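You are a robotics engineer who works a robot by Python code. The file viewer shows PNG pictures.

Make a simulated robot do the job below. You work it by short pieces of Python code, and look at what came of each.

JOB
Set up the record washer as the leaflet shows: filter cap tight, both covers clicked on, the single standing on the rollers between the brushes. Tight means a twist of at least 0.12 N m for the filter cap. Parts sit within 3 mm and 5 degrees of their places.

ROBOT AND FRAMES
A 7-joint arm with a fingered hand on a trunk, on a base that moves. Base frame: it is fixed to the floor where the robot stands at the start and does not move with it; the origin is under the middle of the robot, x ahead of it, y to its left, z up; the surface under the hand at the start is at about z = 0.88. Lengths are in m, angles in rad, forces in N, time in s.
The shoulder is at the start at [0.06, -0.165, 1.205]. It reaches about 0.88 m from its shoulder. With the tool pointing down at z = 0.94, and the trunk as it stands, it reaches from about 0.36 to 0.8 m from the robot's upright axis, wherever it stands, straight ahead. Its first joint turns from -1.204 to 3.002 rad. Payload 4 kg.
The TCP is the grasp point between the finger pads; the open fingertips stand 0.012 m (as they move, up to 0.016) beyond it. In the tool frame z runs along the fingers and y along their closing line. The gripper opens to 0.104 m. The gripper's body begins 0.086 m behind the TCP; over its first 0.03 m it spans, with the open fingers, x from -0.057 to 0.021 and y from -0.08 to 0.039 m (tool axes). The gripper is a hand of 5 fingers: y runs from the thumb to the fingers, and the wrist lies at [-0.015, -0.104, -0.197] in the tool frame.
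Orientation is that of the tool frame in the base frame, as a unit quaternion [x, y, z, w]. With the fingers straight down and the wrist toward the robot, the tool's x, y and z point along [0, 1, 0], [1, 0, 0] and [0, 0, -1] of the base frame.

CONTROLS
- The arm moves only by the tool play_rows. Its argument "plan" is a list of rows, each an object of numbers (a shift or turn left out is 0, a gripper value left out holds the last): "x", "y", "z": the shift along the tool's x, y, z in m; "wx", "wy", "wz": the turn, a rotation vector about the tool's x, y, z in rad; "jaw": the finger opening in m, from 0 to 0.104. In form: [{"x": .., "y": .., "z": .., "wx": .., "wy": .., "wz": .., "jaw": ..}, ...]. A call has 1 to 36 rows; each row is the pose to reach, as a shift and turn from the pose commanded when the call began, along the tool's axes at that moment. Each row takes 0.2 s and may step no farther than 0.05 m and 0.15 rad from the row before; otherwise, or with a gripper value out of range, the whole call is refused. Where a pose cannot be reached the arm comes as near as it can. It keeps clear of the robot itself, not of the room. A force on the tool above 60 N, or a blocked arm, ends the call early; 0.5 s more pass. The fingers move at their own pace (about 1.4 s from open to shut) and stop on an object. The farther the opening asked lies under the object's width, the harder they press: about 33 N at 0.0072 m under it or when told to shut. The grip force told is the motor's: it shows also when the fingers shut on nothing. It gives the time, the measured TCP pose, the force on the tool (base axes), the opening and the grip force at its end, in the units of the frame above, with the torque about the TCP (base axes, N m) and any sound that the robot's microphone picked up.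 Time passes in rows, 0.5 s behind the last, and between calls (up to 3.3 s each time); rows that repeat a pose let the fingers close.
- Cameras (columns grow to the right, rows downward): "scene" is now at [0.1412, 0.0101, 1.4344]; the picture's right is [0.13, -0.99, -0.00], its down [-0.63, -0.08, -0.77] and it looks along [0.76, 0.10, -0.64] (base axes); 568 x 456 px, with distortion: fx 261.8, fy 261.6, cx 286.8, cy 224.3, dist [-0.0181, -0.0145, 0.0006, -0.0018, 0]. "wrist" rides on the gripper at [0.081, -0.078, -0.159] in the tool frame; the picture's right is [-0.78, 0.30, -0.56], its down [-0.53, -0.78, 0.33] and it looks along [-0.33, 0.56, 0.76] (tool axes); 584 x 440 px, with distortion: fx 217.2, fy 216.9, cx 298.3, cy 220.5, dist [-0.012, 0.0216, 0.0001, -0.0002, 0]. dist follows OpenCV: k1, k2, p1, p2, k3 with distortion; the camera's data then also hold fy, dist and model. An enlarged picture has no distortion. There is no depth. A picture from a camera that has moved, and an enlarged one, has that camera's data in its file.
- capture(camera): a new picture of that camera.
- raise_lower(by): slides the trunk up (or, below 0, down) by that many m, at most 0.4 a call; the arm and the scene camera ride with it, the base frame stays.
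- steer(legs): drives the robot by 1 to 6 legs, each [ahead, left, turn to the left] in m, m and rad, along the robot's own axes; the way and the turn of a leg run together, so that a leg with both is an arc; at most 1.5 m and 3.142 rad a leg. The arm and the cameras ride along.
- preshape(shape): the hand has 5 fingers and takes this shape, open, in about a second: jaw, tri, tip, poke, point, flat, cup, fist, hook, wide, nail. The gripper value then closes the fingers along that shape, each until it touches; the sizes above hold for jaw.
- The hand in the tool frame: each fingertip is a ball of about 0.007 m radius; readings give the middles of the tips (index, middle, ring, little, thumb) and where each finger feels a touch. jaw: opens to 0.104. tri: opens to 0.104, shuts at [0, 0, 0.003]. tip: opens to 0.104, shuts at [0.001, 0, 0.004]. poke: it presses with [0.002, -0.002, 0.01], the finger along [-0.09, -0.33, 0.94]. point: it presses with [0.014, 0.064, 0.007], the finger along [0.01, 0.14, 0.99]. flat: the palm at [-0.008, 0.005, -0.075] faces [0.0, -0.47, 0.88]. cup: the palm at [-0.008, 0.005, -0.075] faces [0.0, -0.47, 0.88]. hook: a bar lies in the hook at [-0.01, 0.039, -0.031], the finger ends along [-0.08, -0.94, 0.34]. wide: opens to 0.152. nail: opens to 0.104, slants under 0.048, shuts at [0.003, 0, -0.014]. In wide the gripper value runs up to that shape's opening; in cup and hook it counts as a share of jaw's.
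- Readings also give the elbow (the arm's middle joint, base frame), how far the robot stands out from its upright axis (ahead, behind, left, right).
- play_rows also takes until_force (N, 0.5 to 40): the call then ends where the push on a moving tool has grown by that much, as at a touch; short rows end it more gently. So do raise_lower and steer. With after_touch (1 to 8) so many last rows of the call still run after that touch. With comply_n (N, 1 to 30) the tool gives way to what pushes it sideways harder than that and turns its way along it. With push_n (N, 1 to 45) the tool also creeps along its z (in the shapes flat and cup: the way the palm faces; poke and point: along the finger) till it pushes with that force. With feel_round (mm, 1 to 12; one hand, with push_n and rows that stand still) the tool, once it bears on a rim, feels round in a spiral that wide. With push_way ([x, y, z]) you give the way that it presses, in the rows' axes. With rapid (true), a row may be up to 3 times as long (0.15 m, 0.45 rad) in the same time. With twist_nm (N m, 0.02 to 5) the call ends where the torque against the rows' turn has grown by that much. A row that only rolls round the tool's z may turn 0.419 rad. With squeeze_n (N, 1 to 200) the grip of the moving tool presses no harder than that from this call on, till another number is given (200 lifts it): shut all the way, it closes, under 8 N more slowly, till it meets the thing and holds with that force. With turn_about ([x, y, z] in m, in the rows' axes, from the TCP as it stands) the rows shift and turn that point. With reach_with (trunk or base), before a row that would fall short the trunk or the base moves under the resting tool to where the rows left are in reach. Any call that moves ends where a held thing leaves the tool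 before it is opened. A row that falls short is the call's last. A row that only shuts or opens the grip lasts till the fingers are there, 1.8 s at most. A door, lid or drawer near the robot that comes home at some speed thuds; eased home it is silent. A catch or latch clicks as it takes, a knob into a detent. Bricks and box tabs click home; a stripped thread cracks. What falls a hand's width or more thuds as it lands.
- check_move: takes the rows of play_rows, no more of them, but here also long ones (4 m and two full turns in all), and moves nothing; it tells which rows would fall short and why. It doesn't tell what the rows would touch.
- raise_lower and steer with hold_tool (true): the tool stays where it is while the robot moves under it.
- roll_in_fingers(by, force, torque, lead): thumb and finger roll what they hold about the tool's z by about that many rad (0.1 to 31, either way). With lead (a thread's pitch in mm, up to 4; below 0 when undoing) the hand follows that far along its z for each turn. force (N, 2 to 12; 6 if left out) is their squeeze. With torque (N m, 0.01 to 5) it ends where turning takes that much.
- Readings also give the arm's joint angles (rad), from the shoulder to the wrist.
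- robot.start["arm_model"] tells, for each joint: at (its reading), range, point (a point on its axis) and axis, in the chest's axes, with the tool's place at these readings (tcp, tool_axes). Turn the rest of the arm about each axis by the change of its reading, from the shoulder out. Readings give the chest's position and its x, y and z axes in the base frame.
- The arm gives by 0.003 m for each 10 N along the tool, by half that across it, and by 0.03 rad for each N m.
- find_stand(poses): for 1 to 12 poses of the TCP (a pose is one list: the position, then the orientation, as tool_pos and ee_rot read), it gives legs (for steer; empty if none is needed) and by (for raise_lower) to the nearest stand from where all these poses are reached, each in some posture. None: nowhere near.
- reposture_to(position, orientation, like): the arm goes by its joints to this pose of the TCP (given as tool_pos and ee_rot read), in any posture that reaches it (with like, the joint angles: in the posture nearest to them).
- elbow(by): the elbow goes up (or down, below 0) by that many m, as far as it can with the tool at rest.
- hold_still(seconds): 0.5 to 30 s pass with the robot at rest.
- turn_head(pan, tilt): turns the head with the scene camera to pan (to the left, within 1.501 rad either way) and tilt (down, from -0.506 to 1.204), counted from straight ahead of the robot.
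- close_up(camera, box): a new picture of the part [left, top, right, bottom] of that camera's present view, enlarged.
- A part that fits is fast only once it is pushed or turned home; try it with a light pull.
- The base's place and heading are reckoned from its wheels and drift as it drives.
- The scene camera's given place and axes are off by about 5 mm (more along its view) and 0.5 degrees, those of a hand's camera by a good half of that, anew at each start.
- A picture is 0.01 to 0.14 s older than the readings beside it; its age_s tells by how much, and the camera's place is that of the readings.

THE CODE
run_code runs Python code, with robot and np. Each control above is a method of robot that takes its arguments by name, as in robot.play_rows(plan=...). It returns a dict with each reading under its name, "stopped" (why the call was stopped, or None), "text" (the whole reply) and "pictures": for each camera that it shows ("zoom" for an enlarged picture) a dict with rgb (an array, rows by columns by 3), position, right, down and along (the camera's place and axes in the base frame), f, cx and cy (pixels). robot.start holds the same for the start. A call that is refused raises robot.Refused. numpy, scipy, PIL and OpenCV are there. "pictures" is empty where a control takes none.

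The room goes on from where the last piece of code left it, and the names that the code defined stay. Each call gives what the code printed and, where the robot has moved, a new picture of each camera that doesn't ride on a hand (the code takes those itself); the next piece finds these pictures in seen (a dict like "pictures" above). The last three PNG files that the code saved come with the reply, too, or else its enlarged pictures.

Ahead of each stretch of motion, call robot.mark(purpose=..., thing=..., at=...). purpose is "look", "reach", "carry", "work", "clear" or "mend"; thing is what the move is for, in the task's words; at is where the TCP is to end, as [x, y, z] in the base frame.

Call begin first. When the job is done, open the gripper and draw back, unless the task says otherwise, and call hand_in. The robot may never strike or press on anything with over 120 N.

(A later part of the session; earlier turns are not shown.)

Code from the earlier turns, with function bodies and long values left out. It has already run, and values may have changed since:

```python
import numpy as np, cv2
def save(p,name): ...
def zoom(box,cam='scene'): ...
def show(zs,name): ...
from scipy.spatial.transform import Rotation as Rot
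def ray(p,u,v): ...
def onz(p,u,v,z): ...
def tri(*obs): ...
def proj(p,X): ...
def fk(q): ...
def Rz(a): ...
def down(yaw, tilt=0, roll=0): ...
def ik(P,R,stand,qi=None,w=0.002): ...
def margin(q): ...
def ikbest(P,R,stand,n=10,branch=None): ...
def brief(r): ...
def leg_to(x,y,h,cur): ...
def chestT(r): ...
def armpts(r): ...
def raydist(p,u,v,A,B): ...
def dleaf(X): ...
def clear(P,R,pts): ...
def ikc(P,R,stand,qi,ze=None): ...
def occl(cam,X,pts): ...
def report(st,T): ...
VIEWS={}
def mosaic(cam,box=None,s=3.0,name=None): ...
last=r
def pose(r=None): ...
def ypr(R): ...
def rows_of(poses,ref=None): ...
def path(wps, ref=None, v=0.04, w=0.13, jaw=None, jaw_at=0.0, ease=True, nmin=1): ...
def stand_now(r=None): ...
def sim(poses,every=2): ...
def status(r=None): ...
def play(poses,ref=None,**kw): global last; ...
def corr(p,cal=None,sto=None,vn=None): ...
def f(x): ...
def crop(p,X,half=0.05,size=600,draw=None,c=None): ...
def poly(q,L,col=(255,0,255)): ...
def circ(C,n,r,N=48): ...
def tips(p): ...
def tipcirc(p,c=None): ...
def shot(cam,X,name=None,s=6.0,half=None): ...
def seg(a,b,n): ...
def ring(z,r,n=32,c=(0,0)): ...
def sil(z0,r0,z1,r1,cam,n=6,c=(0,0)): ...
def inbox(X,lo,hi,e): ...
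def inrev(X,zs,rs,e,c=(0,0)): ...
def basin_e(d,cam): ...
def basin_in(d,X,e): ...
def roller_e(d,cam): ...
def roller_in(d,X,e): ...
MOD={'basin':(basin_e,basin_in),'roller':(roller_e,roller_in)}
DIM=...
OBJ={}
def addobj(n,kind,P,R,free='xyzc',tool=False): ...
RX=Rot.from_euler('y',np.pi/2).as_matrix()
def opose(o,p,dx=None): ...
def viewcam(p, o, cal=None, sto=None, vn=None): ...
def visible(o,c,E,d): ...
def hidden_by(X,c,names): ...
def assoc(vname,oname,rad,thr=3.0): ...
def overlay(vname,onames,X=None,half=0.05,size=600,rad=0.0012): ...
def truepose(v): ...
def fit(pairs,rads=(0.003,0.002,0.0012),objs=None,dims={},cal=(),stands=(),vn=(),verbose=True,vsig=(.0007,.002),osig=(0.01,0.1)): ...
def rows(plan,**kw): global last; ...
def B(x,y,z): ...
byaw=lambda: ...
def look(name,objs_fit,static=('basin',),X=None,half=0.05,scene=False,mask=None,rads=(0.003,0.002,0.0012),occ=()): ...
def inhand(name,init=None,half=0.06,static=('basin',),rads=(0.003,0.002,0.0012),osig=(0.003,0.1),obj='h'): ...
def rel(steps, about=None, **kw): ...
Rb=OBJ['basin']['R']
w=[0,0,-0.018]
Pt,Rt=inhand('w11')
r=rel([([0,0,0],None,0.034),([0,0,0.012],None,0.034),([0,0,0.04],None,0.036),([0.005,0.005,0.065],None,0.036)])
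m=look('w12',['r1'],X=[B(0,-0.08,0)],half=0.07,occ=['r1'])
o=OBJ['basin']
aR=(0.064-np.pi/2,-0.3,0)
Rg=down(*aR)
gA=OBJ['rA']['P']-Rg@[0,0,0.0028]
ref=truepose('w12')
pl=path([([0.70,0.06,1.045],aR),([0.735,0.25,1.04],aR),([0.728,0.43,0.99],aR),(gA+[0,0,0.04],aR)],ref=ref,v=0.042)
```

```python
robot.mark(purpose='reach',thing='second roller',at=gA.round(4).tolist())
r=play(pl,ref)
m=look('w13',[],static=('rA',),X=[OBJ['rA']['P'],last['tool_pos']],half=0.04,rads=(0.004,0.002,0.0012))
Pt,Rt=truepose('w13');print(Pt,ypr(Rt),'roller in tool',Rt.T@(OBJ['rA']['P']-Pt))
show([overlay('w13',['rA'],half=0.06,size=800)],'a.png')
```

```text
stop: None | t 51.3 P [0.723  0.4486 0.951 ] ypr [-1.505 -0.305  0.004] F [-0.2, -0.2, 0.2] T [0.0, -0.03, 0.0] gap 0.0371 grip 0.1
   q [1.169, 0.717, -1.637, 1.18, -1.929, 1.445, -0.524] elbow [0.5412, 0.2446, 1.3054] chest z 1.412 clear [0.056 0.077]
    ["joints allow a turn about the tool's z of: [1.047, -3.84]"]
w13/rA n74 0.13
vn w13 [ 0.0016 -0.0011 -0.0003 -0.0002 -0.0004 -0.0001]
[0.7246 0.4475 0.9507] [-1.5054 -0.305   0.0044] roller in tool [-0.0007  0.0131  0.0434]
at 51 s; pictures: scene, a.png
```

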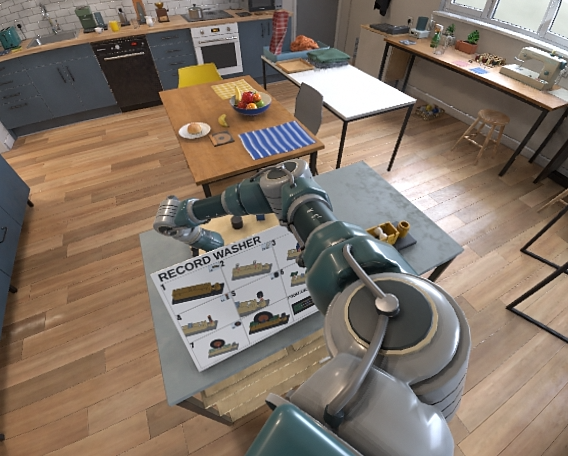

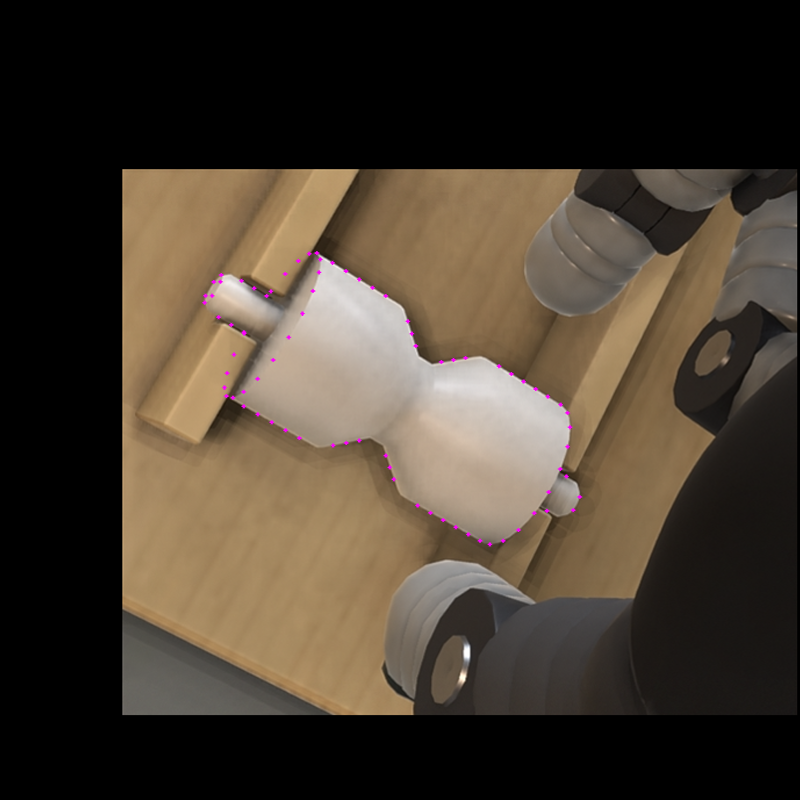

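```python
dl=Rt.T@(OBJ['rA']['P']-Pt)-[0.0003,-0.0004,0.0020]
dw=Rt@dl
r=rel([(dw*0.45,),(dw*0.8,),(dw*0.95,),(dw,)])
m=look('w14',[],static=('rA',),half=0.035,rads=(0.003,0.002,0.0012))
Pt,Rt=truepose('w14');print(Pt,ypr(Rt),'roller in tool',Rt.T@(OBJ['rA']['P']-Pt))
```

```text
stop: None | t 52.4 P [0.7212 0.4474 0.9075] ypr [-1.506 -0.305  0.002] F [-0.7, -0.4, 0.3] T [-0.02, 0.03, 0.0] gap 0.0371 grip 0.0
   q [1.105, 0.658, -1.648, 1.065, -1.944, 1.365, -0.548] elbow [0.534, 0.2606, 1.2854] chest z 1.412 clear [0.025 0.075]
    ["joints allow a turn about the tool's z of: [0.873, -3.491]"]
w14/rA n63 0.14
vn w14 [-0.0003 -0.0013  0.0006 -0.     -0.     -0.    ]
[0.7209 0.4461 0.9081] [-1.5058 -0.3052  0.002 ] roller in tool [ 0.0032 -0.0007  0.003 ]
at 52 s; pictures: scene, 211_zoom.png
```

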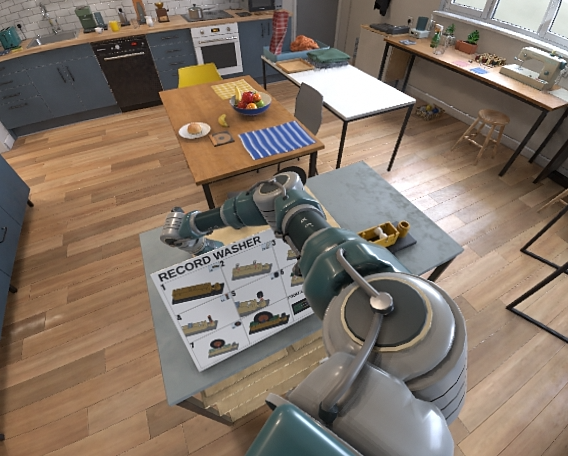

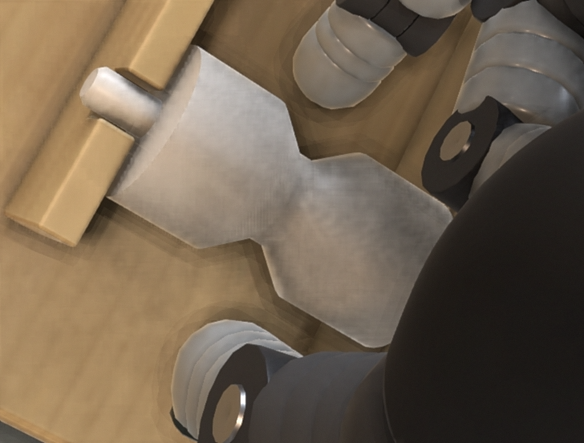

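```python
d=dict(x=0.0026,y=-0.0002,z=0.0011)
r=rows([dict(d,jaw=0.03),dict(d,jaw=0.0)],squeeze_n=4);print(r['fingertips'])
m=shot('wrist',[last['tool_pos']],'w15',half=0.035)
Pt,Rt=pose();OBJ['h']['P']=Rt.T@(OBJ['rA']['P']-Pt);OBJ['h']['R']=Rt.T@OBJ['rA']['R'];print(OBJ['h']['P'])
fit([('w15','h')],rads=(0.003,0.002,0.0012),osig=(0.002,0.05))
show([overlay('w15',['h'],half=0.04,size=700)],'a.png')
aS=(byaw()-np.pi/2,-0.3,0)
hovL=B(0,0.079,0.022)-down(*aS)@OBJ['h']['P']
P0=pose()[0]
pl=path([(P0+[0,0,0.04],tuple(ypr(pose()[1]))),([0.732,0.36,1.0],aR),([0.725,0.15,1.02],aR),([0.68,0.02,1.02],aS),([0.61,0.015,1.0],aS),(hovL,aS)],v=0.04)
print(len(pl));sim(pl,1)
```

```text
stop: None | t 54.5 P [0.7258 0.447  0.9071] ypr [-1.508 -0.305  0.004] F [-0.9, -0.6, 0.9] T [0.0, 0.03, -0.03] gap 0.0085 grip 3.5
   q [1.103, 0.651, -1.646, 1.045, -1.941, 1.36, -0.559] elbow [0.5364, 0.2629, 1.2818] chest z 1.412 clear [0.025 0.08 ]
    ['touch: [[0.002, 0.0078, 0.0033], -, -, -, [-0.0003, -0.0091, 0.0029]]', "joints allow a turn about the tool's z of: [0.698, -3.491]"]
[[0.0013, 0.0118, 0.0051], [-0.0089, -0.0043, -0.0519], [-0.0239, -0.0066, -0.0592], [-0.0365, -0.0082, -0.0651], [-0.0004, -0.0133, 0.0026]]
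[-0.0018 -0.0005  0.0019]
w15/h n51 0.26
h P [-0.0019 -0.0021  0.0022] x [-0.02   0.301  0.954] z [ 1.    -0.008  0.024] sd [0.0005 0.0005 0.001  0.017  0.0095]
17
0 [0.726 0.447 0.927] e0.0000 [ 1.13  0.68 -1.64  1.09 -1.93  1.39 -0.55] [0.54 0.25 1.29] m0.62 [0.038 0.078]
1 [0.727 0.439 0.964] e0.0000 [ 1.18  0.75 -1.63  1.2  -1.92  1.46 -0.54] [0.54 0.23 1.31] m0.55 [0.065 0.083]
2 [0.73  0.406 0.985] e0.0000 [ 1.2   0.85 -1.63  1.29 -1.91  1.48 -0.56] [0.54 0.2  1.33] m0.53 [0.08  0.084]
3 [0.732 0.37  0.998] e0.0000 [ 1.21  0.94 -1.62  1.35 -1.91  1.48 -0.6 ] [0.53 0.17 1.34] m0.53 [0.089 0.081]
4 [0.732 0.331 1.005] e0.0000 [ 1.22  1.04 -1.63  1.4  -1.91  1.46 -0.64] [0.52 0.14 1.35] m0.55 [0.092 0.077]
5 [0.731 0.292 1.011] e0.0000 [ 1.21  1.13 -1.63  1.43 -1.91  1.44 -0.69] [0.51 0.12 1.35] m0.57 [0.095 0.072]
6 [0.73  0.253 1.015] e0.0000 [ 1.21  1.21 -1.63  1.45 -1.91  1.41 -0.75] [0.5  0.09 1.36] m0.60 [0.096 0.068]
7 [0.729 0.214 1.018] e0.0000 [ 1.2   1.29 -1.63  1.46 -1.9   1.37 -0.81] [0.48 0.07 1.37] m0.63 [0.096 0.062]
8 [0.727 0.175 1.02 ] e0.0000 [ 1.19  1.36 -1.64  1.45 -1.89  1.33 -0.88] [0.47 0.06 1.38] m0.67 [0.095 0.057]
9 [0.724 0.136 1.02 ] e0.0000 [ 1.17  1.42 -1.65  1.43 -1.88  1.29 -0.95] [0.45 0.04 1.38] m0.72 [0.093 0.052]
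10 [0.717 0.098 1.02 ] e0.0000 [ 1.16  1.48 -1.66  1.41 -1.86  1.24 -1.02] [0.44 0.03 1.39] m0.77 [0.089 0.052]
11 [0.707 0.06  1.02 ] e0.0000 [ 1.14  1.54 -1.67  1.39 -1.83  1.19 -1.07] [0.42 0.02 1.4 ] m0.82 [0.09  0.065]
12 [0.689 0.026 1.02 ] e0.0000 [ 1.12  1.61 -1.7   1.4  -1.81  1.14 -1.11] [0.41 0.   1.41] m0.87 [0.096 0.079]
13 [0.652 0.017 1.015] e0.0000 [ 1.09  1.7  -1.73  1.52 -1.83  1.09 -1.05] [ 0.38 -0.01  1.42] m0.84 [0.087 0.072]
14 [0.615 0.015 1.003] e0.0000 [ 1.06  1.76 -1.78  1.63 -1.88  1.02 -0.97] [ 0.37 -0.02  1.43] m0.78 [0.079 0.07 ]
15 [0.6   0.026 0.987] e0.0000 [ 1.04  1.75 -1.82  1.68 -1.92  0.99 -0.89] [ 0.37 -0.02  1.43] m0.75 [0.064 0.056]
16 [0.597 0.036 0.979] e0.0000 [ 1.03  1.73 -1.83  1.69 -1.94  0.98 -0.84] [ 0.37 -0.01  1.43] m0.74 [0.054 0.046]
at 54 s; pictures: scene, a.png
```

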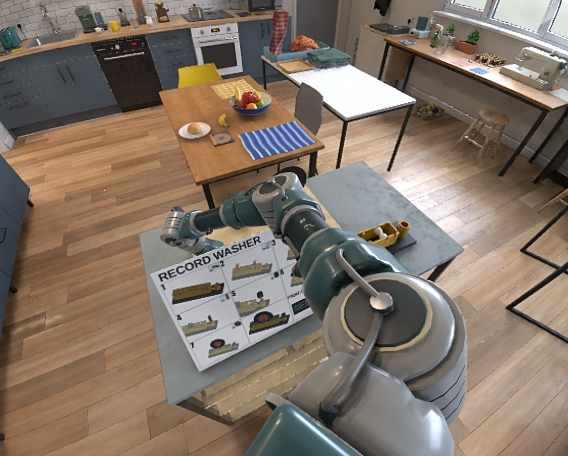

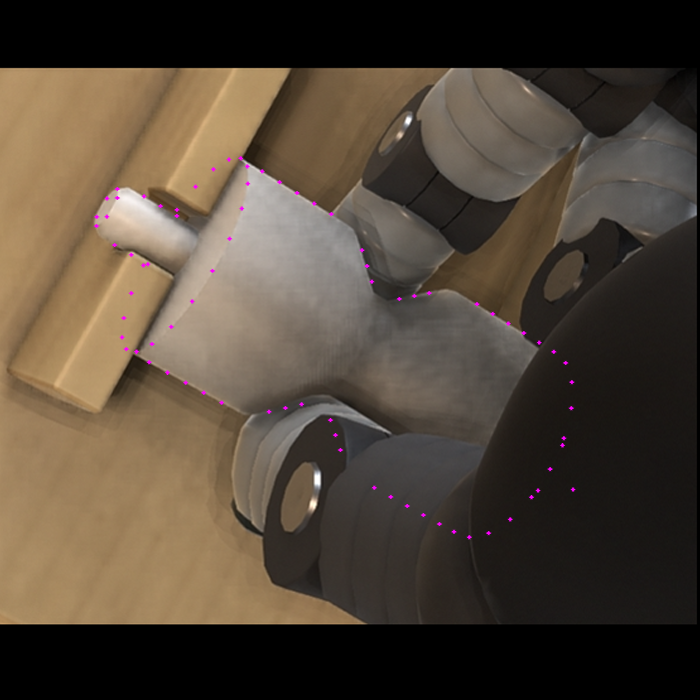

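```python
robot.mark(purpose='carry',thing='second roller',at=B(0,0.079,-0.013).round(4).tolist())
ref=pose()
r=play(pl[:3],ref);print(r['fingertips'])
m=shot('wrist',[last['tool_pos']],'w16',half=0.035)
fit([('w16','h')],rads=(0.003,0.002,0.0012),osig=(0.002,0.05))
show([overlay('w16',['h'],half=0.04,size=700)],'a.png')
```

```text
stop: None | t 55.8 P [0.7299 0.4084 0.9858] ypr [-1.504 -0.297 -0.002] F [0.3, -0.5, -0.3] T [-0.01, 0.0, -0.01] gap 0.0084 grip 3.3
   q [1.21, 0.846, -1.625, 1.293, -1.92, 1.489, -0.555] elbow [0.538, 0.2054, 1.3239] chest z 1.412 clear [0.08  0.085]
    ['touch: [[0.0009, 0.0064, 0.0034], -, -, -, [0.0002, -0.0086, 0.0025]]', "joints allow a turn about the tool's z of: [1.571, -3.665]"]
[[0.0013, 0.0118, 0.0051], [-0.0092, -0.0033, -0.0547], [-0.0249, -0.0058, -0.0615], [-0.0358, -0.0069, -0.068], [-0.0004, -0.0133, 0.0026]]
w16/h n55 0.16
h P [-0.0004  0.0002  0.0032] x [-0.001  0.301  0.954] z [ 0.999 -0.031  0.01 ] sd [0.0004 0.0005 0.001  0.0128 0.0074]
at 56 s; pictures: scene, a.png
```

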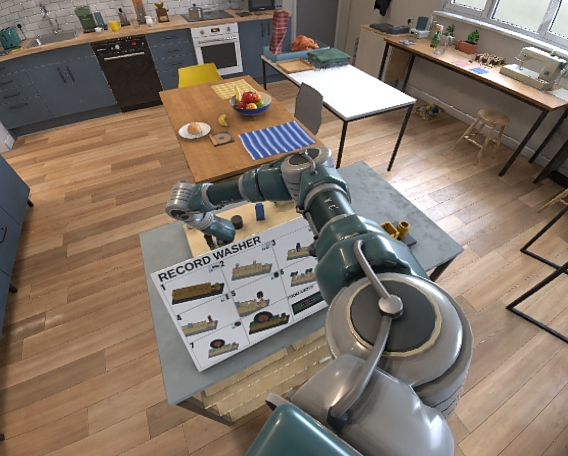

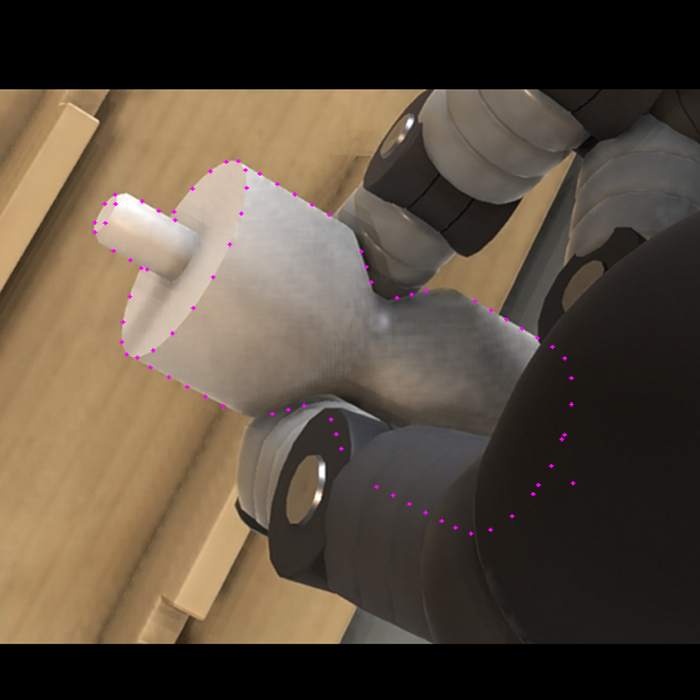

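```python
hovL=B(0,0.079,0.018)-down(*aS)@OBJ['h']['P']
ref=(pl[2][0],pl[2][1])
pl=path([([0.728,0.16,1.015],aR),([0.68,0.025,1.015],aS),([0.612,0.02,0.998],aS),(hovL,aS)],ref=ref,v=0.046)
print(len(pl));r=play(pl,ref);print(r['fingertips'])
Pt,Rt=inhand('w17',half=0.07,rads=(0.004,0.002,0.0012))
m=shot('scene',[last['tool_pos']],'s17',half=0.06);m['occ']=['h']
show([overlay('w17',['basin','h'],Pt,0.06,800),overlay('s17',['basin','h'],Pt,0.06,800)],'a.png')
```

```text
13
stop: None | t 58.7 P [0.5948 0.04   0.9776] ypr [-1.553 -0.295 -0.001] F [-0.1, -0.2, -0.8] T [-0.01, -0.01, 0.0] gap 0.0108 grip 4.2
   q [1.014, 1.74, -1.791, 1.724, -1.963, 1.009, -0.824] elbow [0.3705, -0.0097, 1.4227] chest z 1.4068 clear [0.052 0.042]
    ['touch: [[0.0005, 0.0069, 0.0027], -, -, -, [0.0006, -0.0096, 0.0021]]', "joints allow a turn about the tool's z of: [4.887, -3.665]"]
[[0.0004, 0.0115, 0.0038], [-0.0092, -0.0033, -0.0547], [-0.0249, -0.0058, -0.0615], [-0.0358, -0.0069, -0.068], [0.0013, -0.0135, 0.0025]]
w17/h n55 0.20
h P [ 0.0014 -0.0003  0.0005] x [0.001 0.301 0.954] z [ 1.    -0.002 -0.001] sd [0.0004 0.0006 0.0011 0.0129 0.0077]
vn [-0.0001 -0.0004 -0.0003  0.0003  0.0002  0.0001] | in basin [0.0014 0.0804 0.0211] x [-0.0003 -0.0101 -0.9999] z [ 1.      0.0049 -0.0004]
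at 59 s; pictures: scene, a.png
```

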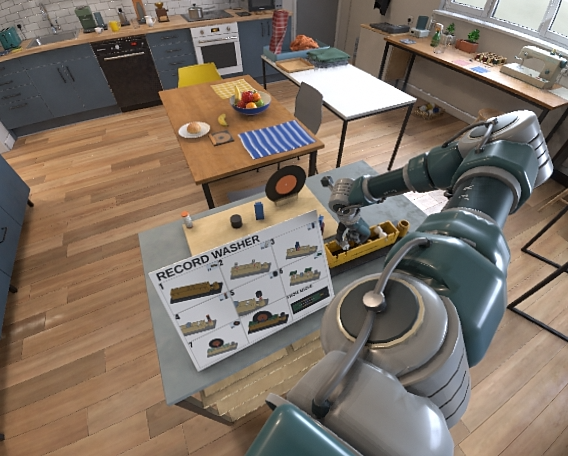

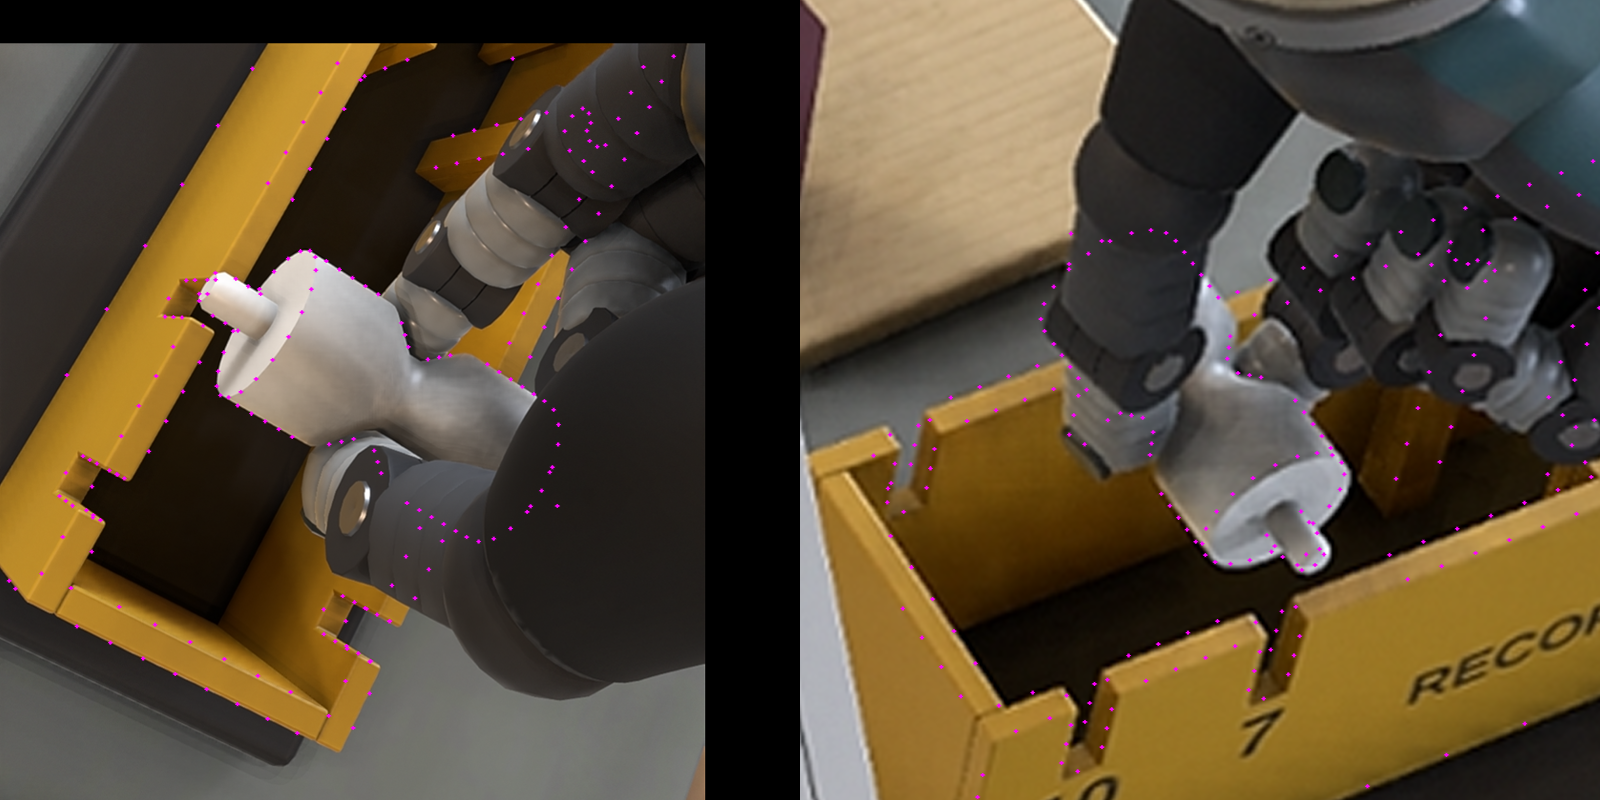

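```python
def both(wv,sv,obj='h',free=None,rads=(0.002,0.0015,0.001),osig=(0.003,0.05)):
    fit([(sv,'basin')],objs=[],vn=[sv],rads=(0.003,0.002,0.0012),vsig=(.001,.003),verbose=False)
    Pt,Rt=truepose(wv);h=OBJ[obj]
    addobj('tmp',h['kind'],Pt+Rt@h['P'],Rt@h['R'],free=free or 'xyzbc')
    for v in(wv,sv): VIEWS[v]['occ']=['tmp']
    fit([(wv,'tmp'),(sv,'tmp'),(wv,'basin'),(sv,'basin')],objs=['tmp'],vn=[wv,sv],rads=rads,osig=osig,vsig=(.001,.003))
    Pt,Rt=truepose(wv);t=OBJ['tmp'];h['P']=Rt.T@(t['P']-Pt);h['R']=Rt.T@t['R']
    o=OBJ['basin'];pb=o['R'].T@(t['P']-o['P']);Rl=o['R'].T@t['R']
    print('IN BASIN',pb,'x',Rl[:,0],'z',Rl[:,2],'| in tool',h['P'])
    return pb,Rl
pb,Rl=both('w17','s17')
show([overlay('w17',['basin','tmp'],Pt,0.06,800),overlay('s17',['basin','tmp'],Pt,0.06,800)],'a.png')
```

```text
w17/tmp n54 0.16; s17/tmp n68 0.28; w17/basin n116 0.61; s17/basin n242 0.29
tmp P [0.596  0.0399 0.9766] x [ 0.004 -0.01  -1.   ] z [1.    0.021 0.004] sd [0.0001 0.0001 0.0003 0.0094 0.0048]
vn w17 [-0.0001 -0.0005 -0.0003  0.0008  0.0002 -0.    ]
vn s17 [ 0.0002  0.0001  0.     -0.     -0.0001  0.0006]
IN BASIN [0.0013 0.0803 0.0209] x [ 0.0043 -0.0102 -0.9999] z [1.     0.0053 0.0043] | in tool [ 0.0013 -0.0001  0.0008]
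at 59 s; pictures: a.png
```

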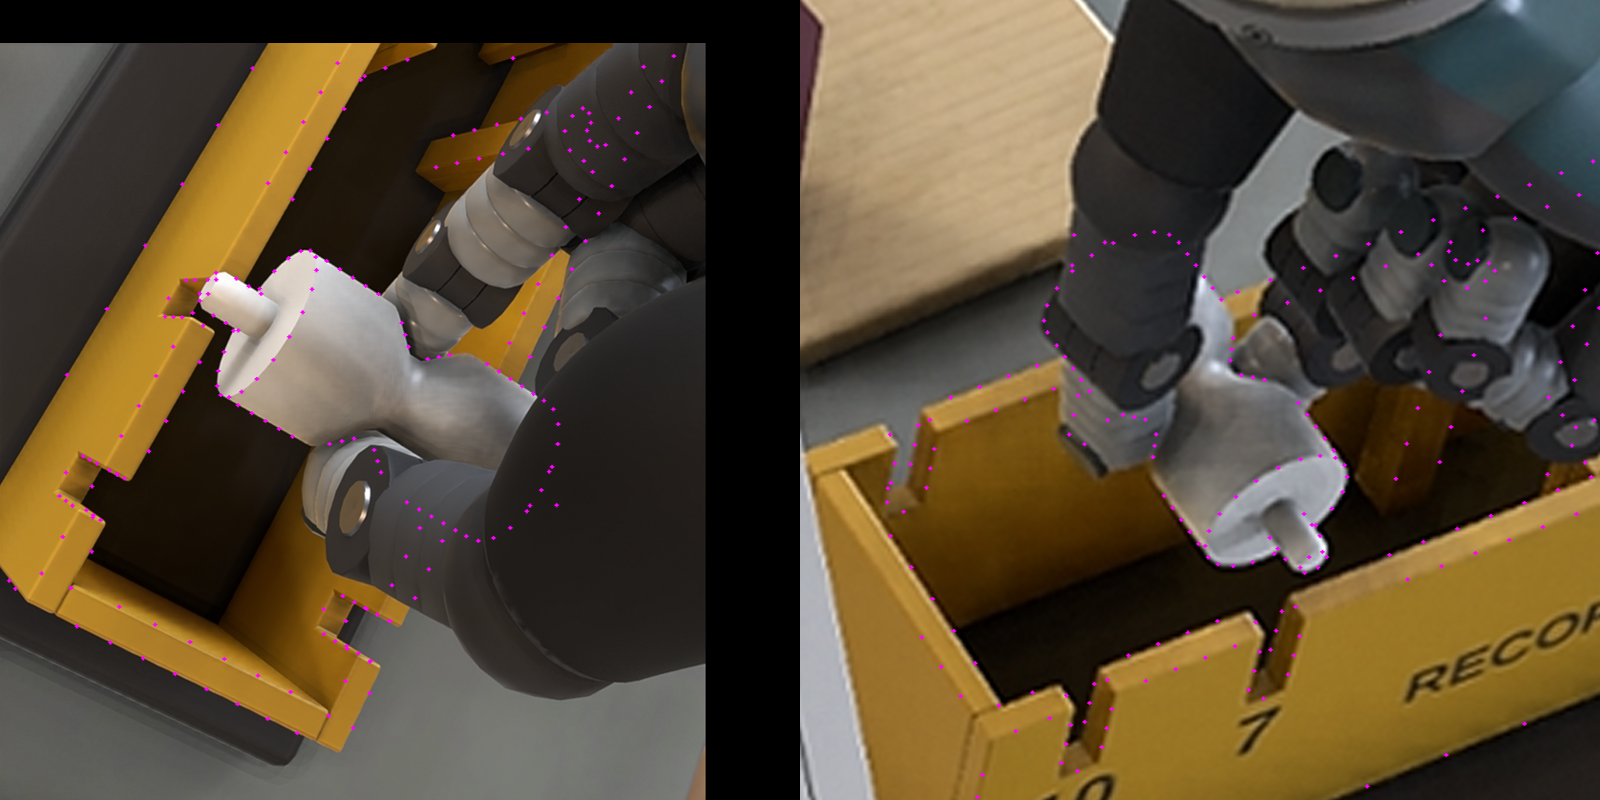

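```python
c=np.array([-0.0011,-0.0011,0])
r=rel([(Rb@(c+[0,0,z]),) for z in (-0.005,-0.012,-0.02,-0.028,-0.034,-0.037)],until_force=2.5)
Pt,Rt=inhand('w18');print(r['fingertips'])
m=shot('scene',[last['tool_pos']],'s18',half=0.06);m['occ']=['h']
show([crop(VIEWS['w18'],Pt,0.05,800),crop(m,Pt,0.05,800)],'a.png')
```

```text
stop: None | t 60.7 P [0.5936 0.0372 0.9403] ypr [-1.553 -0.295 -0.001] F [-0.1, 0.9, 0.8] T [0.05, 0.0, -0.02] gap 0.0092 grip 2.5
   q [0.963, 1.658, -1.841, 1.644, -1.974, 0.913, -0.78] elbow [0.3876, -0.0042, 1.4125] chest z 1.4068 clear [0.038 0.029]
    ['touch: [[0.0022, 0.0074, 0.0045], -, -, -, [-0.0002, -0.0093, 0.0025]]', "joints allow a turn about the tool's z of: [5.061, -0.873]"]
w18/h n45 0.76
h P [ 0.0017 -0.0023 -0.0005] x [0.026 0.301 0.953] z [ 1.    -0.009 -0.025] sd [0.0005 0.0006 0.0012 0.0189 0.0101]
vn [-0.0004 -0.001  -0.0013 -0.0002  0.0004 -0.0001] | in basin [ 0.0001  0.0787 -0.0156] x [ 0.0245 -0.0111 -0.9996] z [0.9997 0.0046 0.0244]
[[0.0004, 0.0115, 0.0038], [-0.0089, -0.0034, -0.054], [-0.0246, -0.0062, -0.0611], [-0.0376, -0.0069, -0.0663], [0.0004, -0.0136, 0.0032]]
at 61 s; pictures: scene, a.png
```

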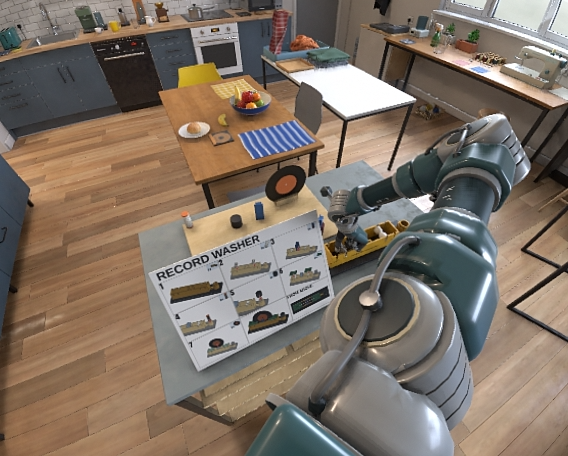

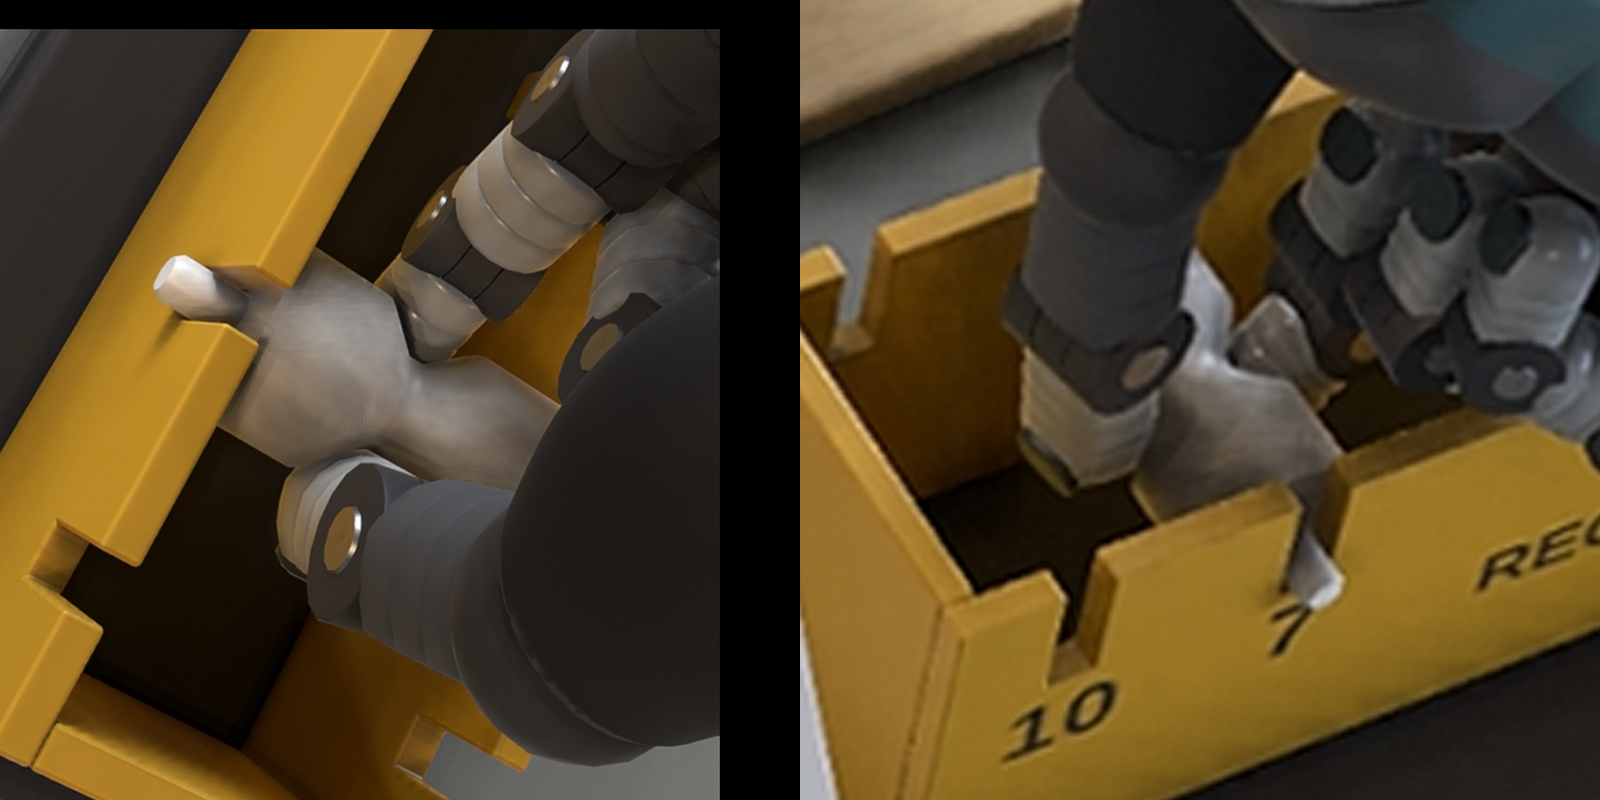

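```python
def prism(pl,z0,z1,n=3,nv=7,top=True):
    E=[]
    for p,q in zip(pl,pl[1:]+pl[:1]):
        k=max(1,int(round(np.hypot(p[0]-q[0],p[1]-q[1])/0.006))) if n is None else n
        E+=[seg([*p,z1],[*q,z1],k),seg([*p,z0],[*q,z0],k),seg([*p,z0],[*p,z1],nv)]
    return E
def brush_e(d,cam):
    tp,wp,tb,wb,H,tq,wq,h0,h1,z0,t1=[d[k] for k in 'tp wp tb wb H tq wq h0 h1 z0 t1'.split()];E=[]
    for z in(0,H):
        E+=[seg([0,-wp,z],[0,wp,z],7),seg([tb,-wb,z],[tb,wb,z],5)]
        for s in(1,-1): E+=[seg([0,s*wp,z],[tp,s*wp,z],1),seg([tp,s*wp,z],[tp,s*wb,z],1),seg([tp,s*wb,z],[tb,s*wb,z],3)]
    for s in(1,-1):
        E+=[seg([0,s*wp,0],[0,s*wp,H],10),seg([tp,s*wp,0],[tp,s*wp,H],10),seg([tb,s*wb,0],[tb,s*wb,H],10)]
        E+=[seg([tq,s*wq,z0],[tq,s*wq,h0],6),seg([tq,s*wq,h0],[t1,s*wq,h1],3),seg([tb,s*wq,z0],[tq,s*wq,z0],2)]
    E+=[seg([tq,-wq,z0],[tq,wq,z0],4),seg([tq,-wq,h0],[tq,wq,h0],4),seg([t1,-wq,h1],[t1,wq,h1],4)]
    return np.vstack(E)
def brush_in(d,X,e):
    m=inbox(X,[0,-d['wp'],0],[d['tp'],d['wp'],d['H']],e)|inbox(X,[0,-d['wb'],0],[d['tb'],d['wb'],d['H']],e)
    return m|(inbox(X,[0,-d['wq'],d['z0']],[d['tq'],d['wq'],d['h1']],e)&(X[...,2]<d['h0']+(d['tq']-X[...,0])*(d['h1']-d['h0'])/(d['tq']-d['t1'])-e))
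MOD['brush']=(brush_e,brush_in)
DIM['brush']=dict(tp=.004,wp=.016,tb=.014,wb=.0115,H=.076,tq=.023,wq=.0105,h0=.038,h1=.048,z0=.0,t1=.0145)
C=lambda v:corr(VIEWS[v])
a=tri((C('s1'),839,731),(C('w1'),1128,795),(C('w3'),680,419))
print('b2 R',tri((C('s1'),839,731),(C('w1'),1128,795)),'b2 L',tri((C('s1'),802,721),(C('w1'),1107,771),(C('w3'),680,419),(C('w4'),190,230)),'topR',tri((C('s1'),855,662),(C('w3'),755,321)))
print('b1',tri((C('w3'),991,405),(C('w4'),752,262)),tri((C('w3'),982,369),(C('w4'),733,189)),tri((C('w3'),1057,305),(C('w4'),919,27),(C('s1'),1109,831)))
```

```text
b2 R (array([0.8616, 0.2117, 0.8852]), [0.0015, 0.0015]) b2 L (array([0.8658, 0.2411, 0.8883]), [0.0006, 0.0004, 0.0004, 0.0002]) topR (array([0.8596, 0.2118, 0.9704]), [0.0004, 0.0004])
b1 (array([0.7098, 0.0666, 0.8897]), [0.0003, 0.0003]) (array([0.7328, 0.0509, 0.8918]), [0.0011, 0.0011]) (array([0.733 , 0.0462, 0.9697]), [0.0007, 0.0006, 0.0002])
at 61 s; pictures: none, as the robot has not moved
```

```python
addobj('b2','brush',[0.8628,0.2265,0.888],Rz(-0.2));addobj('b1','brush',[0.7213,0.0588,0.888],Rz(np.arctan2(-0.023,-0.0165)))
DIM['brush'].update(H=0.081,wp=0.0155)
w17b=shot('wrist',[[0.72,0.05,0.93]],'w18b',half=0.04);w17b['vn']=VIEWS['w18']['vn']
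s18b=shot('scene',[[0.87,0.225,0.93],[0.92,0.09,1.0],[0.72,0.05,0.93]],'s18b',half=0.04)
BP=[('s1','b2'),('s2','b2'),('w1','b2'),('w3b','b2'),('w4','b2'),('w3','b1'),('w4','b1'),('s1','b1')]
fit(BP,dims={'brush':'all'},rads=(0.003,0.002,0.0015,0.001))
show([overlay(v,[o],OBJ[o]['P']+[0,0,0.04],0.055,450) for v,o in BP[:4]],'a.png')
show([overlay(v,[o],OBJ[o]['P']+[0,0,0.04],0.055,450) for v,o in BP[4:]],'b.png')
show([w17b,s18b],'c.png')
```

```text
s1/b2 n61 0.33; s2/b2 n71 0.29; w1/b2 n71 0.67; w3b/b2 n87 0.27; w4/b2 n60 0.46; w3/b1 n81 0.42; w4/b1 n81 0.34; s1/b1 n60 0.37
b1 P [0.7222 0.0567 0.8886] x [-0.68  -0.734  0.   ] z [0. 0. 1.] sd [0.0001 0.0002 0.0002 0.0089]
b2 P [0.8625 0.2276 0.8885] x [ 0.975 -0.223  0.   ] z [0. 0. 1.] sd [0.0001 0.0001 0.0002 0.0055]
brush {'tp': 4.1, 'wp': 15.7, 'tb': 13.7, 'wb': 11.0, 'H': 81.1, 'tq': 21.8, 'wq': 10.5, 'h0': 44.5, 'h1': 52.4, 'z0': -0.6, 't1': 13.9}
at 61 s; pictures: a.png, b.png, c.png
```

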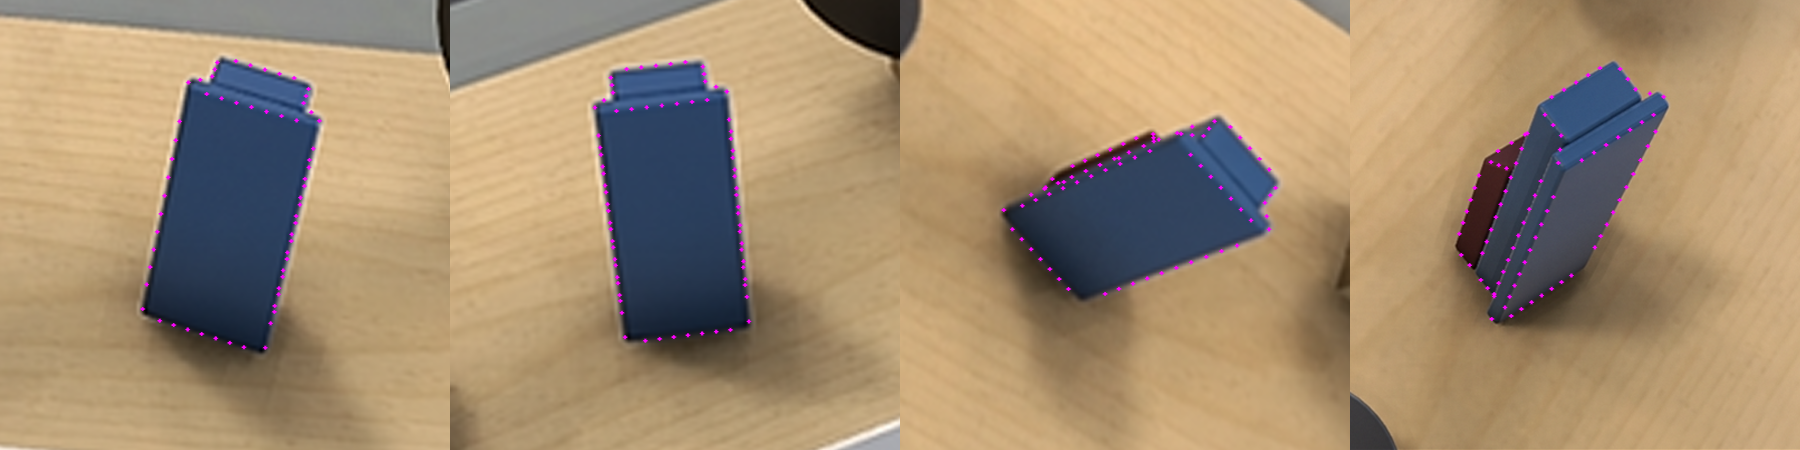

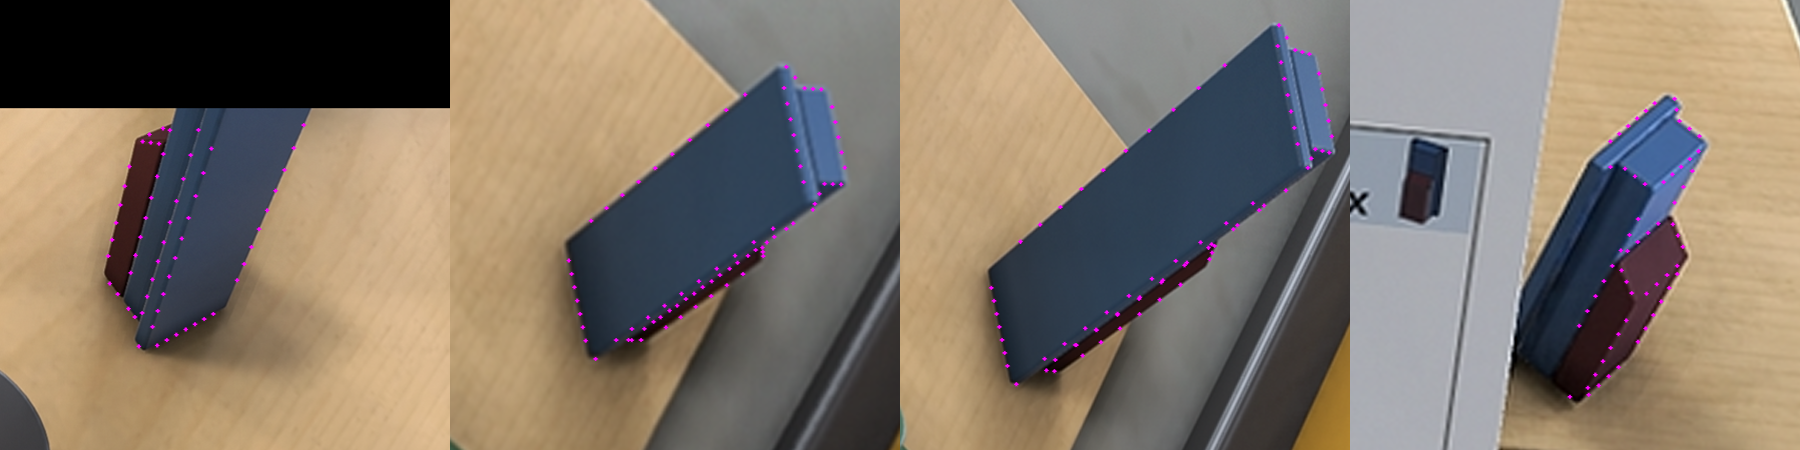

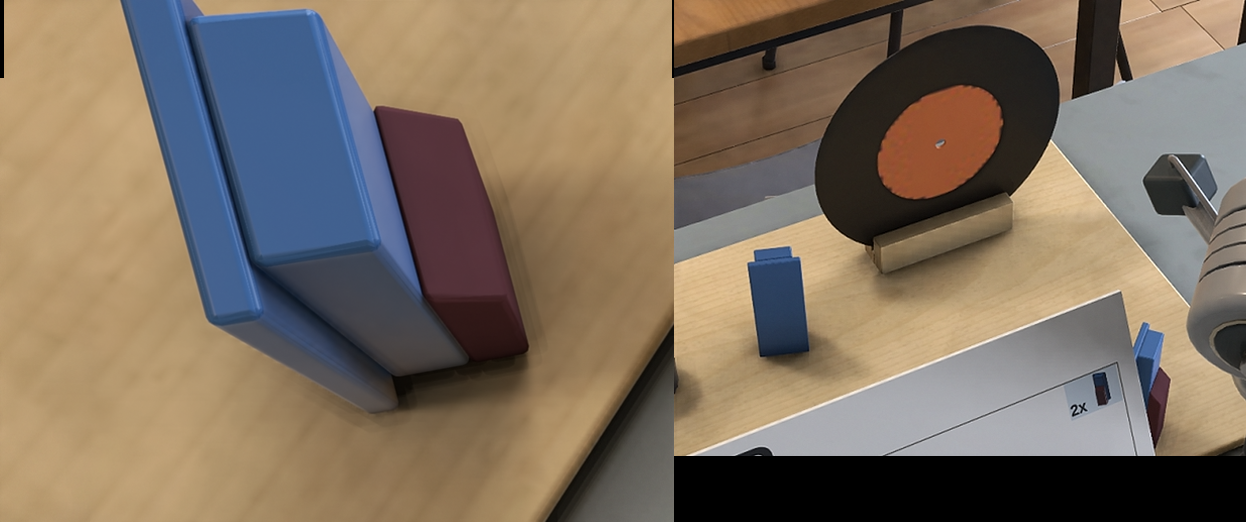

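```python
BP+=[('w18b','b1'),('s18b','b2')]
DIM['brush'].update(z0=0.0)
fit(BP,dims={'brush':'tp wp tb wb H tq wq h0 h1 t1'},rads=(0.002,0.0015,0.001,0.0008))
oyaw=lambda n: np.arctan2(OBJ[n]['R'][1,0],OBJ[n]['R'][0,0])
def OP(n,x,y,z): o=OBJ[n];return o['P']+o['R']@[x,y,z]
def chain(*segs):
    out=[];ref=pose()
    for s in segs:
        p=path(s,ref=ref);out+=p;ref=p[-1][:2]
    return out
g1=OP('b1',0.007,0,0.074);a1=(oyaw('b1')+np.pi,0,0);g2=OP('b2',0.007,0,0.074);a2=(oyaw('b2'),0,0);a0=(byaw(),0,0)
print(g1,a1,g2,a2)
up=np.array([0,0,1.])
P0=pose()[0]
print('b1 first')
sim(chain([(P0+[0,-0.01,0.06],aS),(g1+[-0.02,-0.04,0.07],(-0.3,-0.1,0)),(g1+0.04*up,a1),(g1,a1)],[(g1+0.08*up,a1),(B(0.0165,0,0.085),a0),(B(0.0165,0,0.014),a0)],[(B(0.0165,0,0.08),a0),(g2+0.06*up,a2),(g2,a2)],[(g2+0.09*up,a2),(B(-0.0165,0,0.11),a0),(B(-0.0165,0,0.025),a0)]),2)
```

```text
s1/b2 n61 0.21; s2/b2 n71 0.47; w1/b2 n76 0.88; w3b/b2 n87 0.32; w4/b2 n60 0.31; w3/b1 n80 0.55; w4/b1 n81 0.70; s1/b1 n61 0.30; w18b/b1 n77 0.52; s18b/b2 n71 0.60
b1 P [0.7224 0.0565 0.8885] x [-0.682 -0.731  0.   ] z [0. 0. 1.] sd [0.0001 0.0001 0.0002 0.0057]
b2 P [0.8625 0.2274 0.8883] x [ 0.975 -0.224  0.   ] z [0. 0. 1.] sd [0.0001 0.0001 0.0002 0.005 ]
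brush {'tp': 4.2, 'wp': 15.7, 'tb': 13.8, 'wb': 11.1, 'H': 81.0, 'tq': 21.7, 'wq': 10.8, 'h0': 44.8, 'h1': 53.7, 'z0': 0.0, 't1': 14.0}
[0.7176 0.0514 0.9625] (np.float64(0.8203352903071224), 0, 0) [0.8693 0.2258 0.9623] (np.float64(-0.225520581445704), 0, 0)
b1 first
0 [0.594 0.034 0.96 ] e0.0000 [ 0.98  1.7  -1.82  1.67 -1.95  0.94 -0.82] [ 0.38 -0.01  1.42] m0.75 [0.046 0.039]
2 [0.606 0.021 1.015] e0.0000 [ 1.02  1.8  -1.71  1.72 -1.94  1.04 -1.01] [ 0.35 -0.02  1.44] m0.76 [0.084 0.064]
4 [0.631 0.017 1.023] e0.0000 [ 1.01  1.79 -1.68  1.69 -2.01  0.99 -1.23] [ 0.36 -0.02  1.43] m0.77 [0.088 0.07 ]
6 [0.654 0.014 1.028] e0.0000 [ 1.01  1.78 -1.67  1.65 -2.07  0.9  -1.45] [ 0.36 -0.02  1.43] m0.78 [0.091 0.075]
8 [0.675 0.013 1.031] e0.0000 [ 1.    1.78 -1.66  1.61 -2.09  0.76 -1.68] [ 0.36 -0.02  1.43] m0.77 [0.098 0.07 ]
10 [0.692 0.012 1.032] e0.0000 [ 0.99  1.78 -1.66  1.57 -2.06  0.6  -1.94] [ 0.36 -0.02  1.43] m0.79 [0.107 0.058]
12 [0.701 0.012 1.032] e0.0000 [ 0.96  1.78 -1.67  1.52 -1.9   0.43 -2.31] [ 0.36 -0.02  1.43] m0.69 [0.12  0.045]
14 [0.706 0.019 1.031] e0.0000 [ 1.02  1.77 -1.73  1.46 -1.49  0.32 -2.94] [ 0.36 -0.02  1.43] m0.07 [0.132 0.04 ]
16 [0.71  0.028 1.028] e0.0257 [ 0.58  1.77 -1.42  1.52 -1.57  0.15 -2.95] [ 0.38 -0.01  1.45] m0.05 [0.113 0.045]
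18 [0.714 0.039 1.022] e0.0000 [-0.74  1.92 -0.6   1.27 -2.3  -0.56 -2.04] [0.46 0.06 1.48] m0.41 [0.149 0.056]
20 [0.718 0.051 1.002] e0.0000 [-1.02  1.88 -0.32  1.11 -2.44 -0.73 -2.1 ] [0.47 0.06 1.44] m0.13 [0.149 0.065]
22 [0.718 0.051 0.962] e0.0135 [-1.1   1.7  -0.    1.13 -2.81 -0.57 -1.96] [0.44 0.03 1.41] m0.05 [0.133 0.059]
24 [0.718 0.051 1.019] e0.0000 [-0.77  1.82 -0.43  1.15 -2.67 -0.68 -1.96] [0.45 0.04 1.45] m0.19 [0.157 0.071]
26 [0.695 0.032 1.042] e0.0000 [-0.47  1.91 -0.81  1.32 -2.41 -0.6  -2.05] [0.44 0.04 1.49] m0.45 [0.17  0.088]
28 [0.663 0.004 1.042] e0.0000 [-0.25  1.94 -1.08  1.47 -2.11 -0.47 -2.2 ] [0.42 0.03 1.51] m0.62 [0.181 0.098]
30 [ 0.631 -0.024  1.042] e0.0000 [-0.08  1.97 -1.29  1.59 -1.74 -0.39 -2.41] [0.4  0.02 1.52] m0.59 [0.198 0.109]
32 [ 0.612 -0.04   1.008] e0.0000 [-0.05  1.9  -1.36  1.58 -1.43 -0.38 -2.65] [0.4  0.01 1.5 ] m0.36 [0.197 0.101]
34 [ 0.612 -0.04   0.97 ] e0.0000 [-0.06  1.79 -1.35  1.51 -1.38 -0.38 -2.72] [0.4  0.01 1.46] m0.28 [0.186 0.087]
36 [ 0.612 -0.04   1.029] e0.0000 [-0.05  1.96 -1.36  1.62 -1.46 -0.38 -2.59] [0.4  0.02 1.52] m0.41 [0.203 0.11 ]
38 [0.663 0.012 1.035] e0.0000 [-0.28  1.99 -1.02  1.66 -1.04 -0.26 -2.88] [0.43 0.04 1.52] m0.12 [0.138 0.047]
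40 [0.718 0.07  1.034] e0.0000 [-0.73  2.12 -0.62  1.62 -0.69 -0.27 -2.95] [0.48 0.1  1.52] m0.05 [0.079 0.035]
42 [0.774 0.127 1.032] e0.0000 [-1.    2.3  -0.41  1.51 -0.49 -0.23 -2.87] [0.52 0.17 1.51] m0.14 [0.065 0.057]
44 [0.829 0.184 1.029] e0.0146 [-1.1   2.39 -0.28  1.38 -0.26 -0.11 -2.95] [0.54 0.21 1.5 ] m0.05 [0.102 0.095]
46 [0.869 0.226 1.002] e0.0622 [-1.1   2.39 -0.21  1.36 -0.24 -0.1  -2.95] [0.54 0.21 1.5 ] m0.05 [0.114 0.123]
48 [0.869 0.226 0.962] e0.0922 [-1.1   2.32 -0.18  1.39 -0.31 -0.14 -2.95] [0.53 0.19 1.49] m0.05 [0.094 0.115]
50 [0.869 0.226 1.021] e0.0484 [-1.1   2.42 -0.23  1.34 -0.2  -0.08 -2.95] [0.54 0.22 1.51] m0.05 [0.125 0.13 ]
52 [0.835 0.194 1.058] e0.0001 [-1.1   2.5  -0.34  1.37 -0.14 -0.07 -2.95] [0.54 0.24 1.51] m0.05 [0.127 0.119]
54 [0.777 0.141 1.061] e0.0000 [-0.91  2.35 -0.45  1.57 -0.37 -0.19 -2.95] [0.52 0.18 1.54] m0.05 [0.091 0.077]
56 [0.719 0.088 1.063] e0.0000 [-0.68  2.22 -0.66  1.7  -0.62 -0.27 -2.95] [0.48 0.12 1.55] m0.06 [0.092 0.05 ]
58 [0.661 0.035 1.064] e0.0000 [-0.36  2.12 -0.98  1.77 -0.93 -0.31 -2.88] [0.44 0.07 1.56] m0.13 [0.138 0.067]
60 [ 0.604 -0.018  1.065] e0.0000 [-0.24  2.11 -1.27  1.77 -1.31 -0.47 -2.62] [0.42 0.05 1.56] m0.38 [0.204 0.119]
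62 [ 0.579 -0.041  1.02 ] e0.0000 [-0.25  1.98 -1.33  1.69 -1.33 -0.55 -2.67] [0.42 0.03 1.52] m0.33 [0.217 0.129]
64 [ 0.579 -0.041  0.981] e0.0000 [-0.26  1.86 -1.3   1.61 -1.29 -0.53 -2.75] [0.42 0.02 1.48] m0.25 [0.205 0.112]
at 61 s; pictures: none, as the robot has not moved
```

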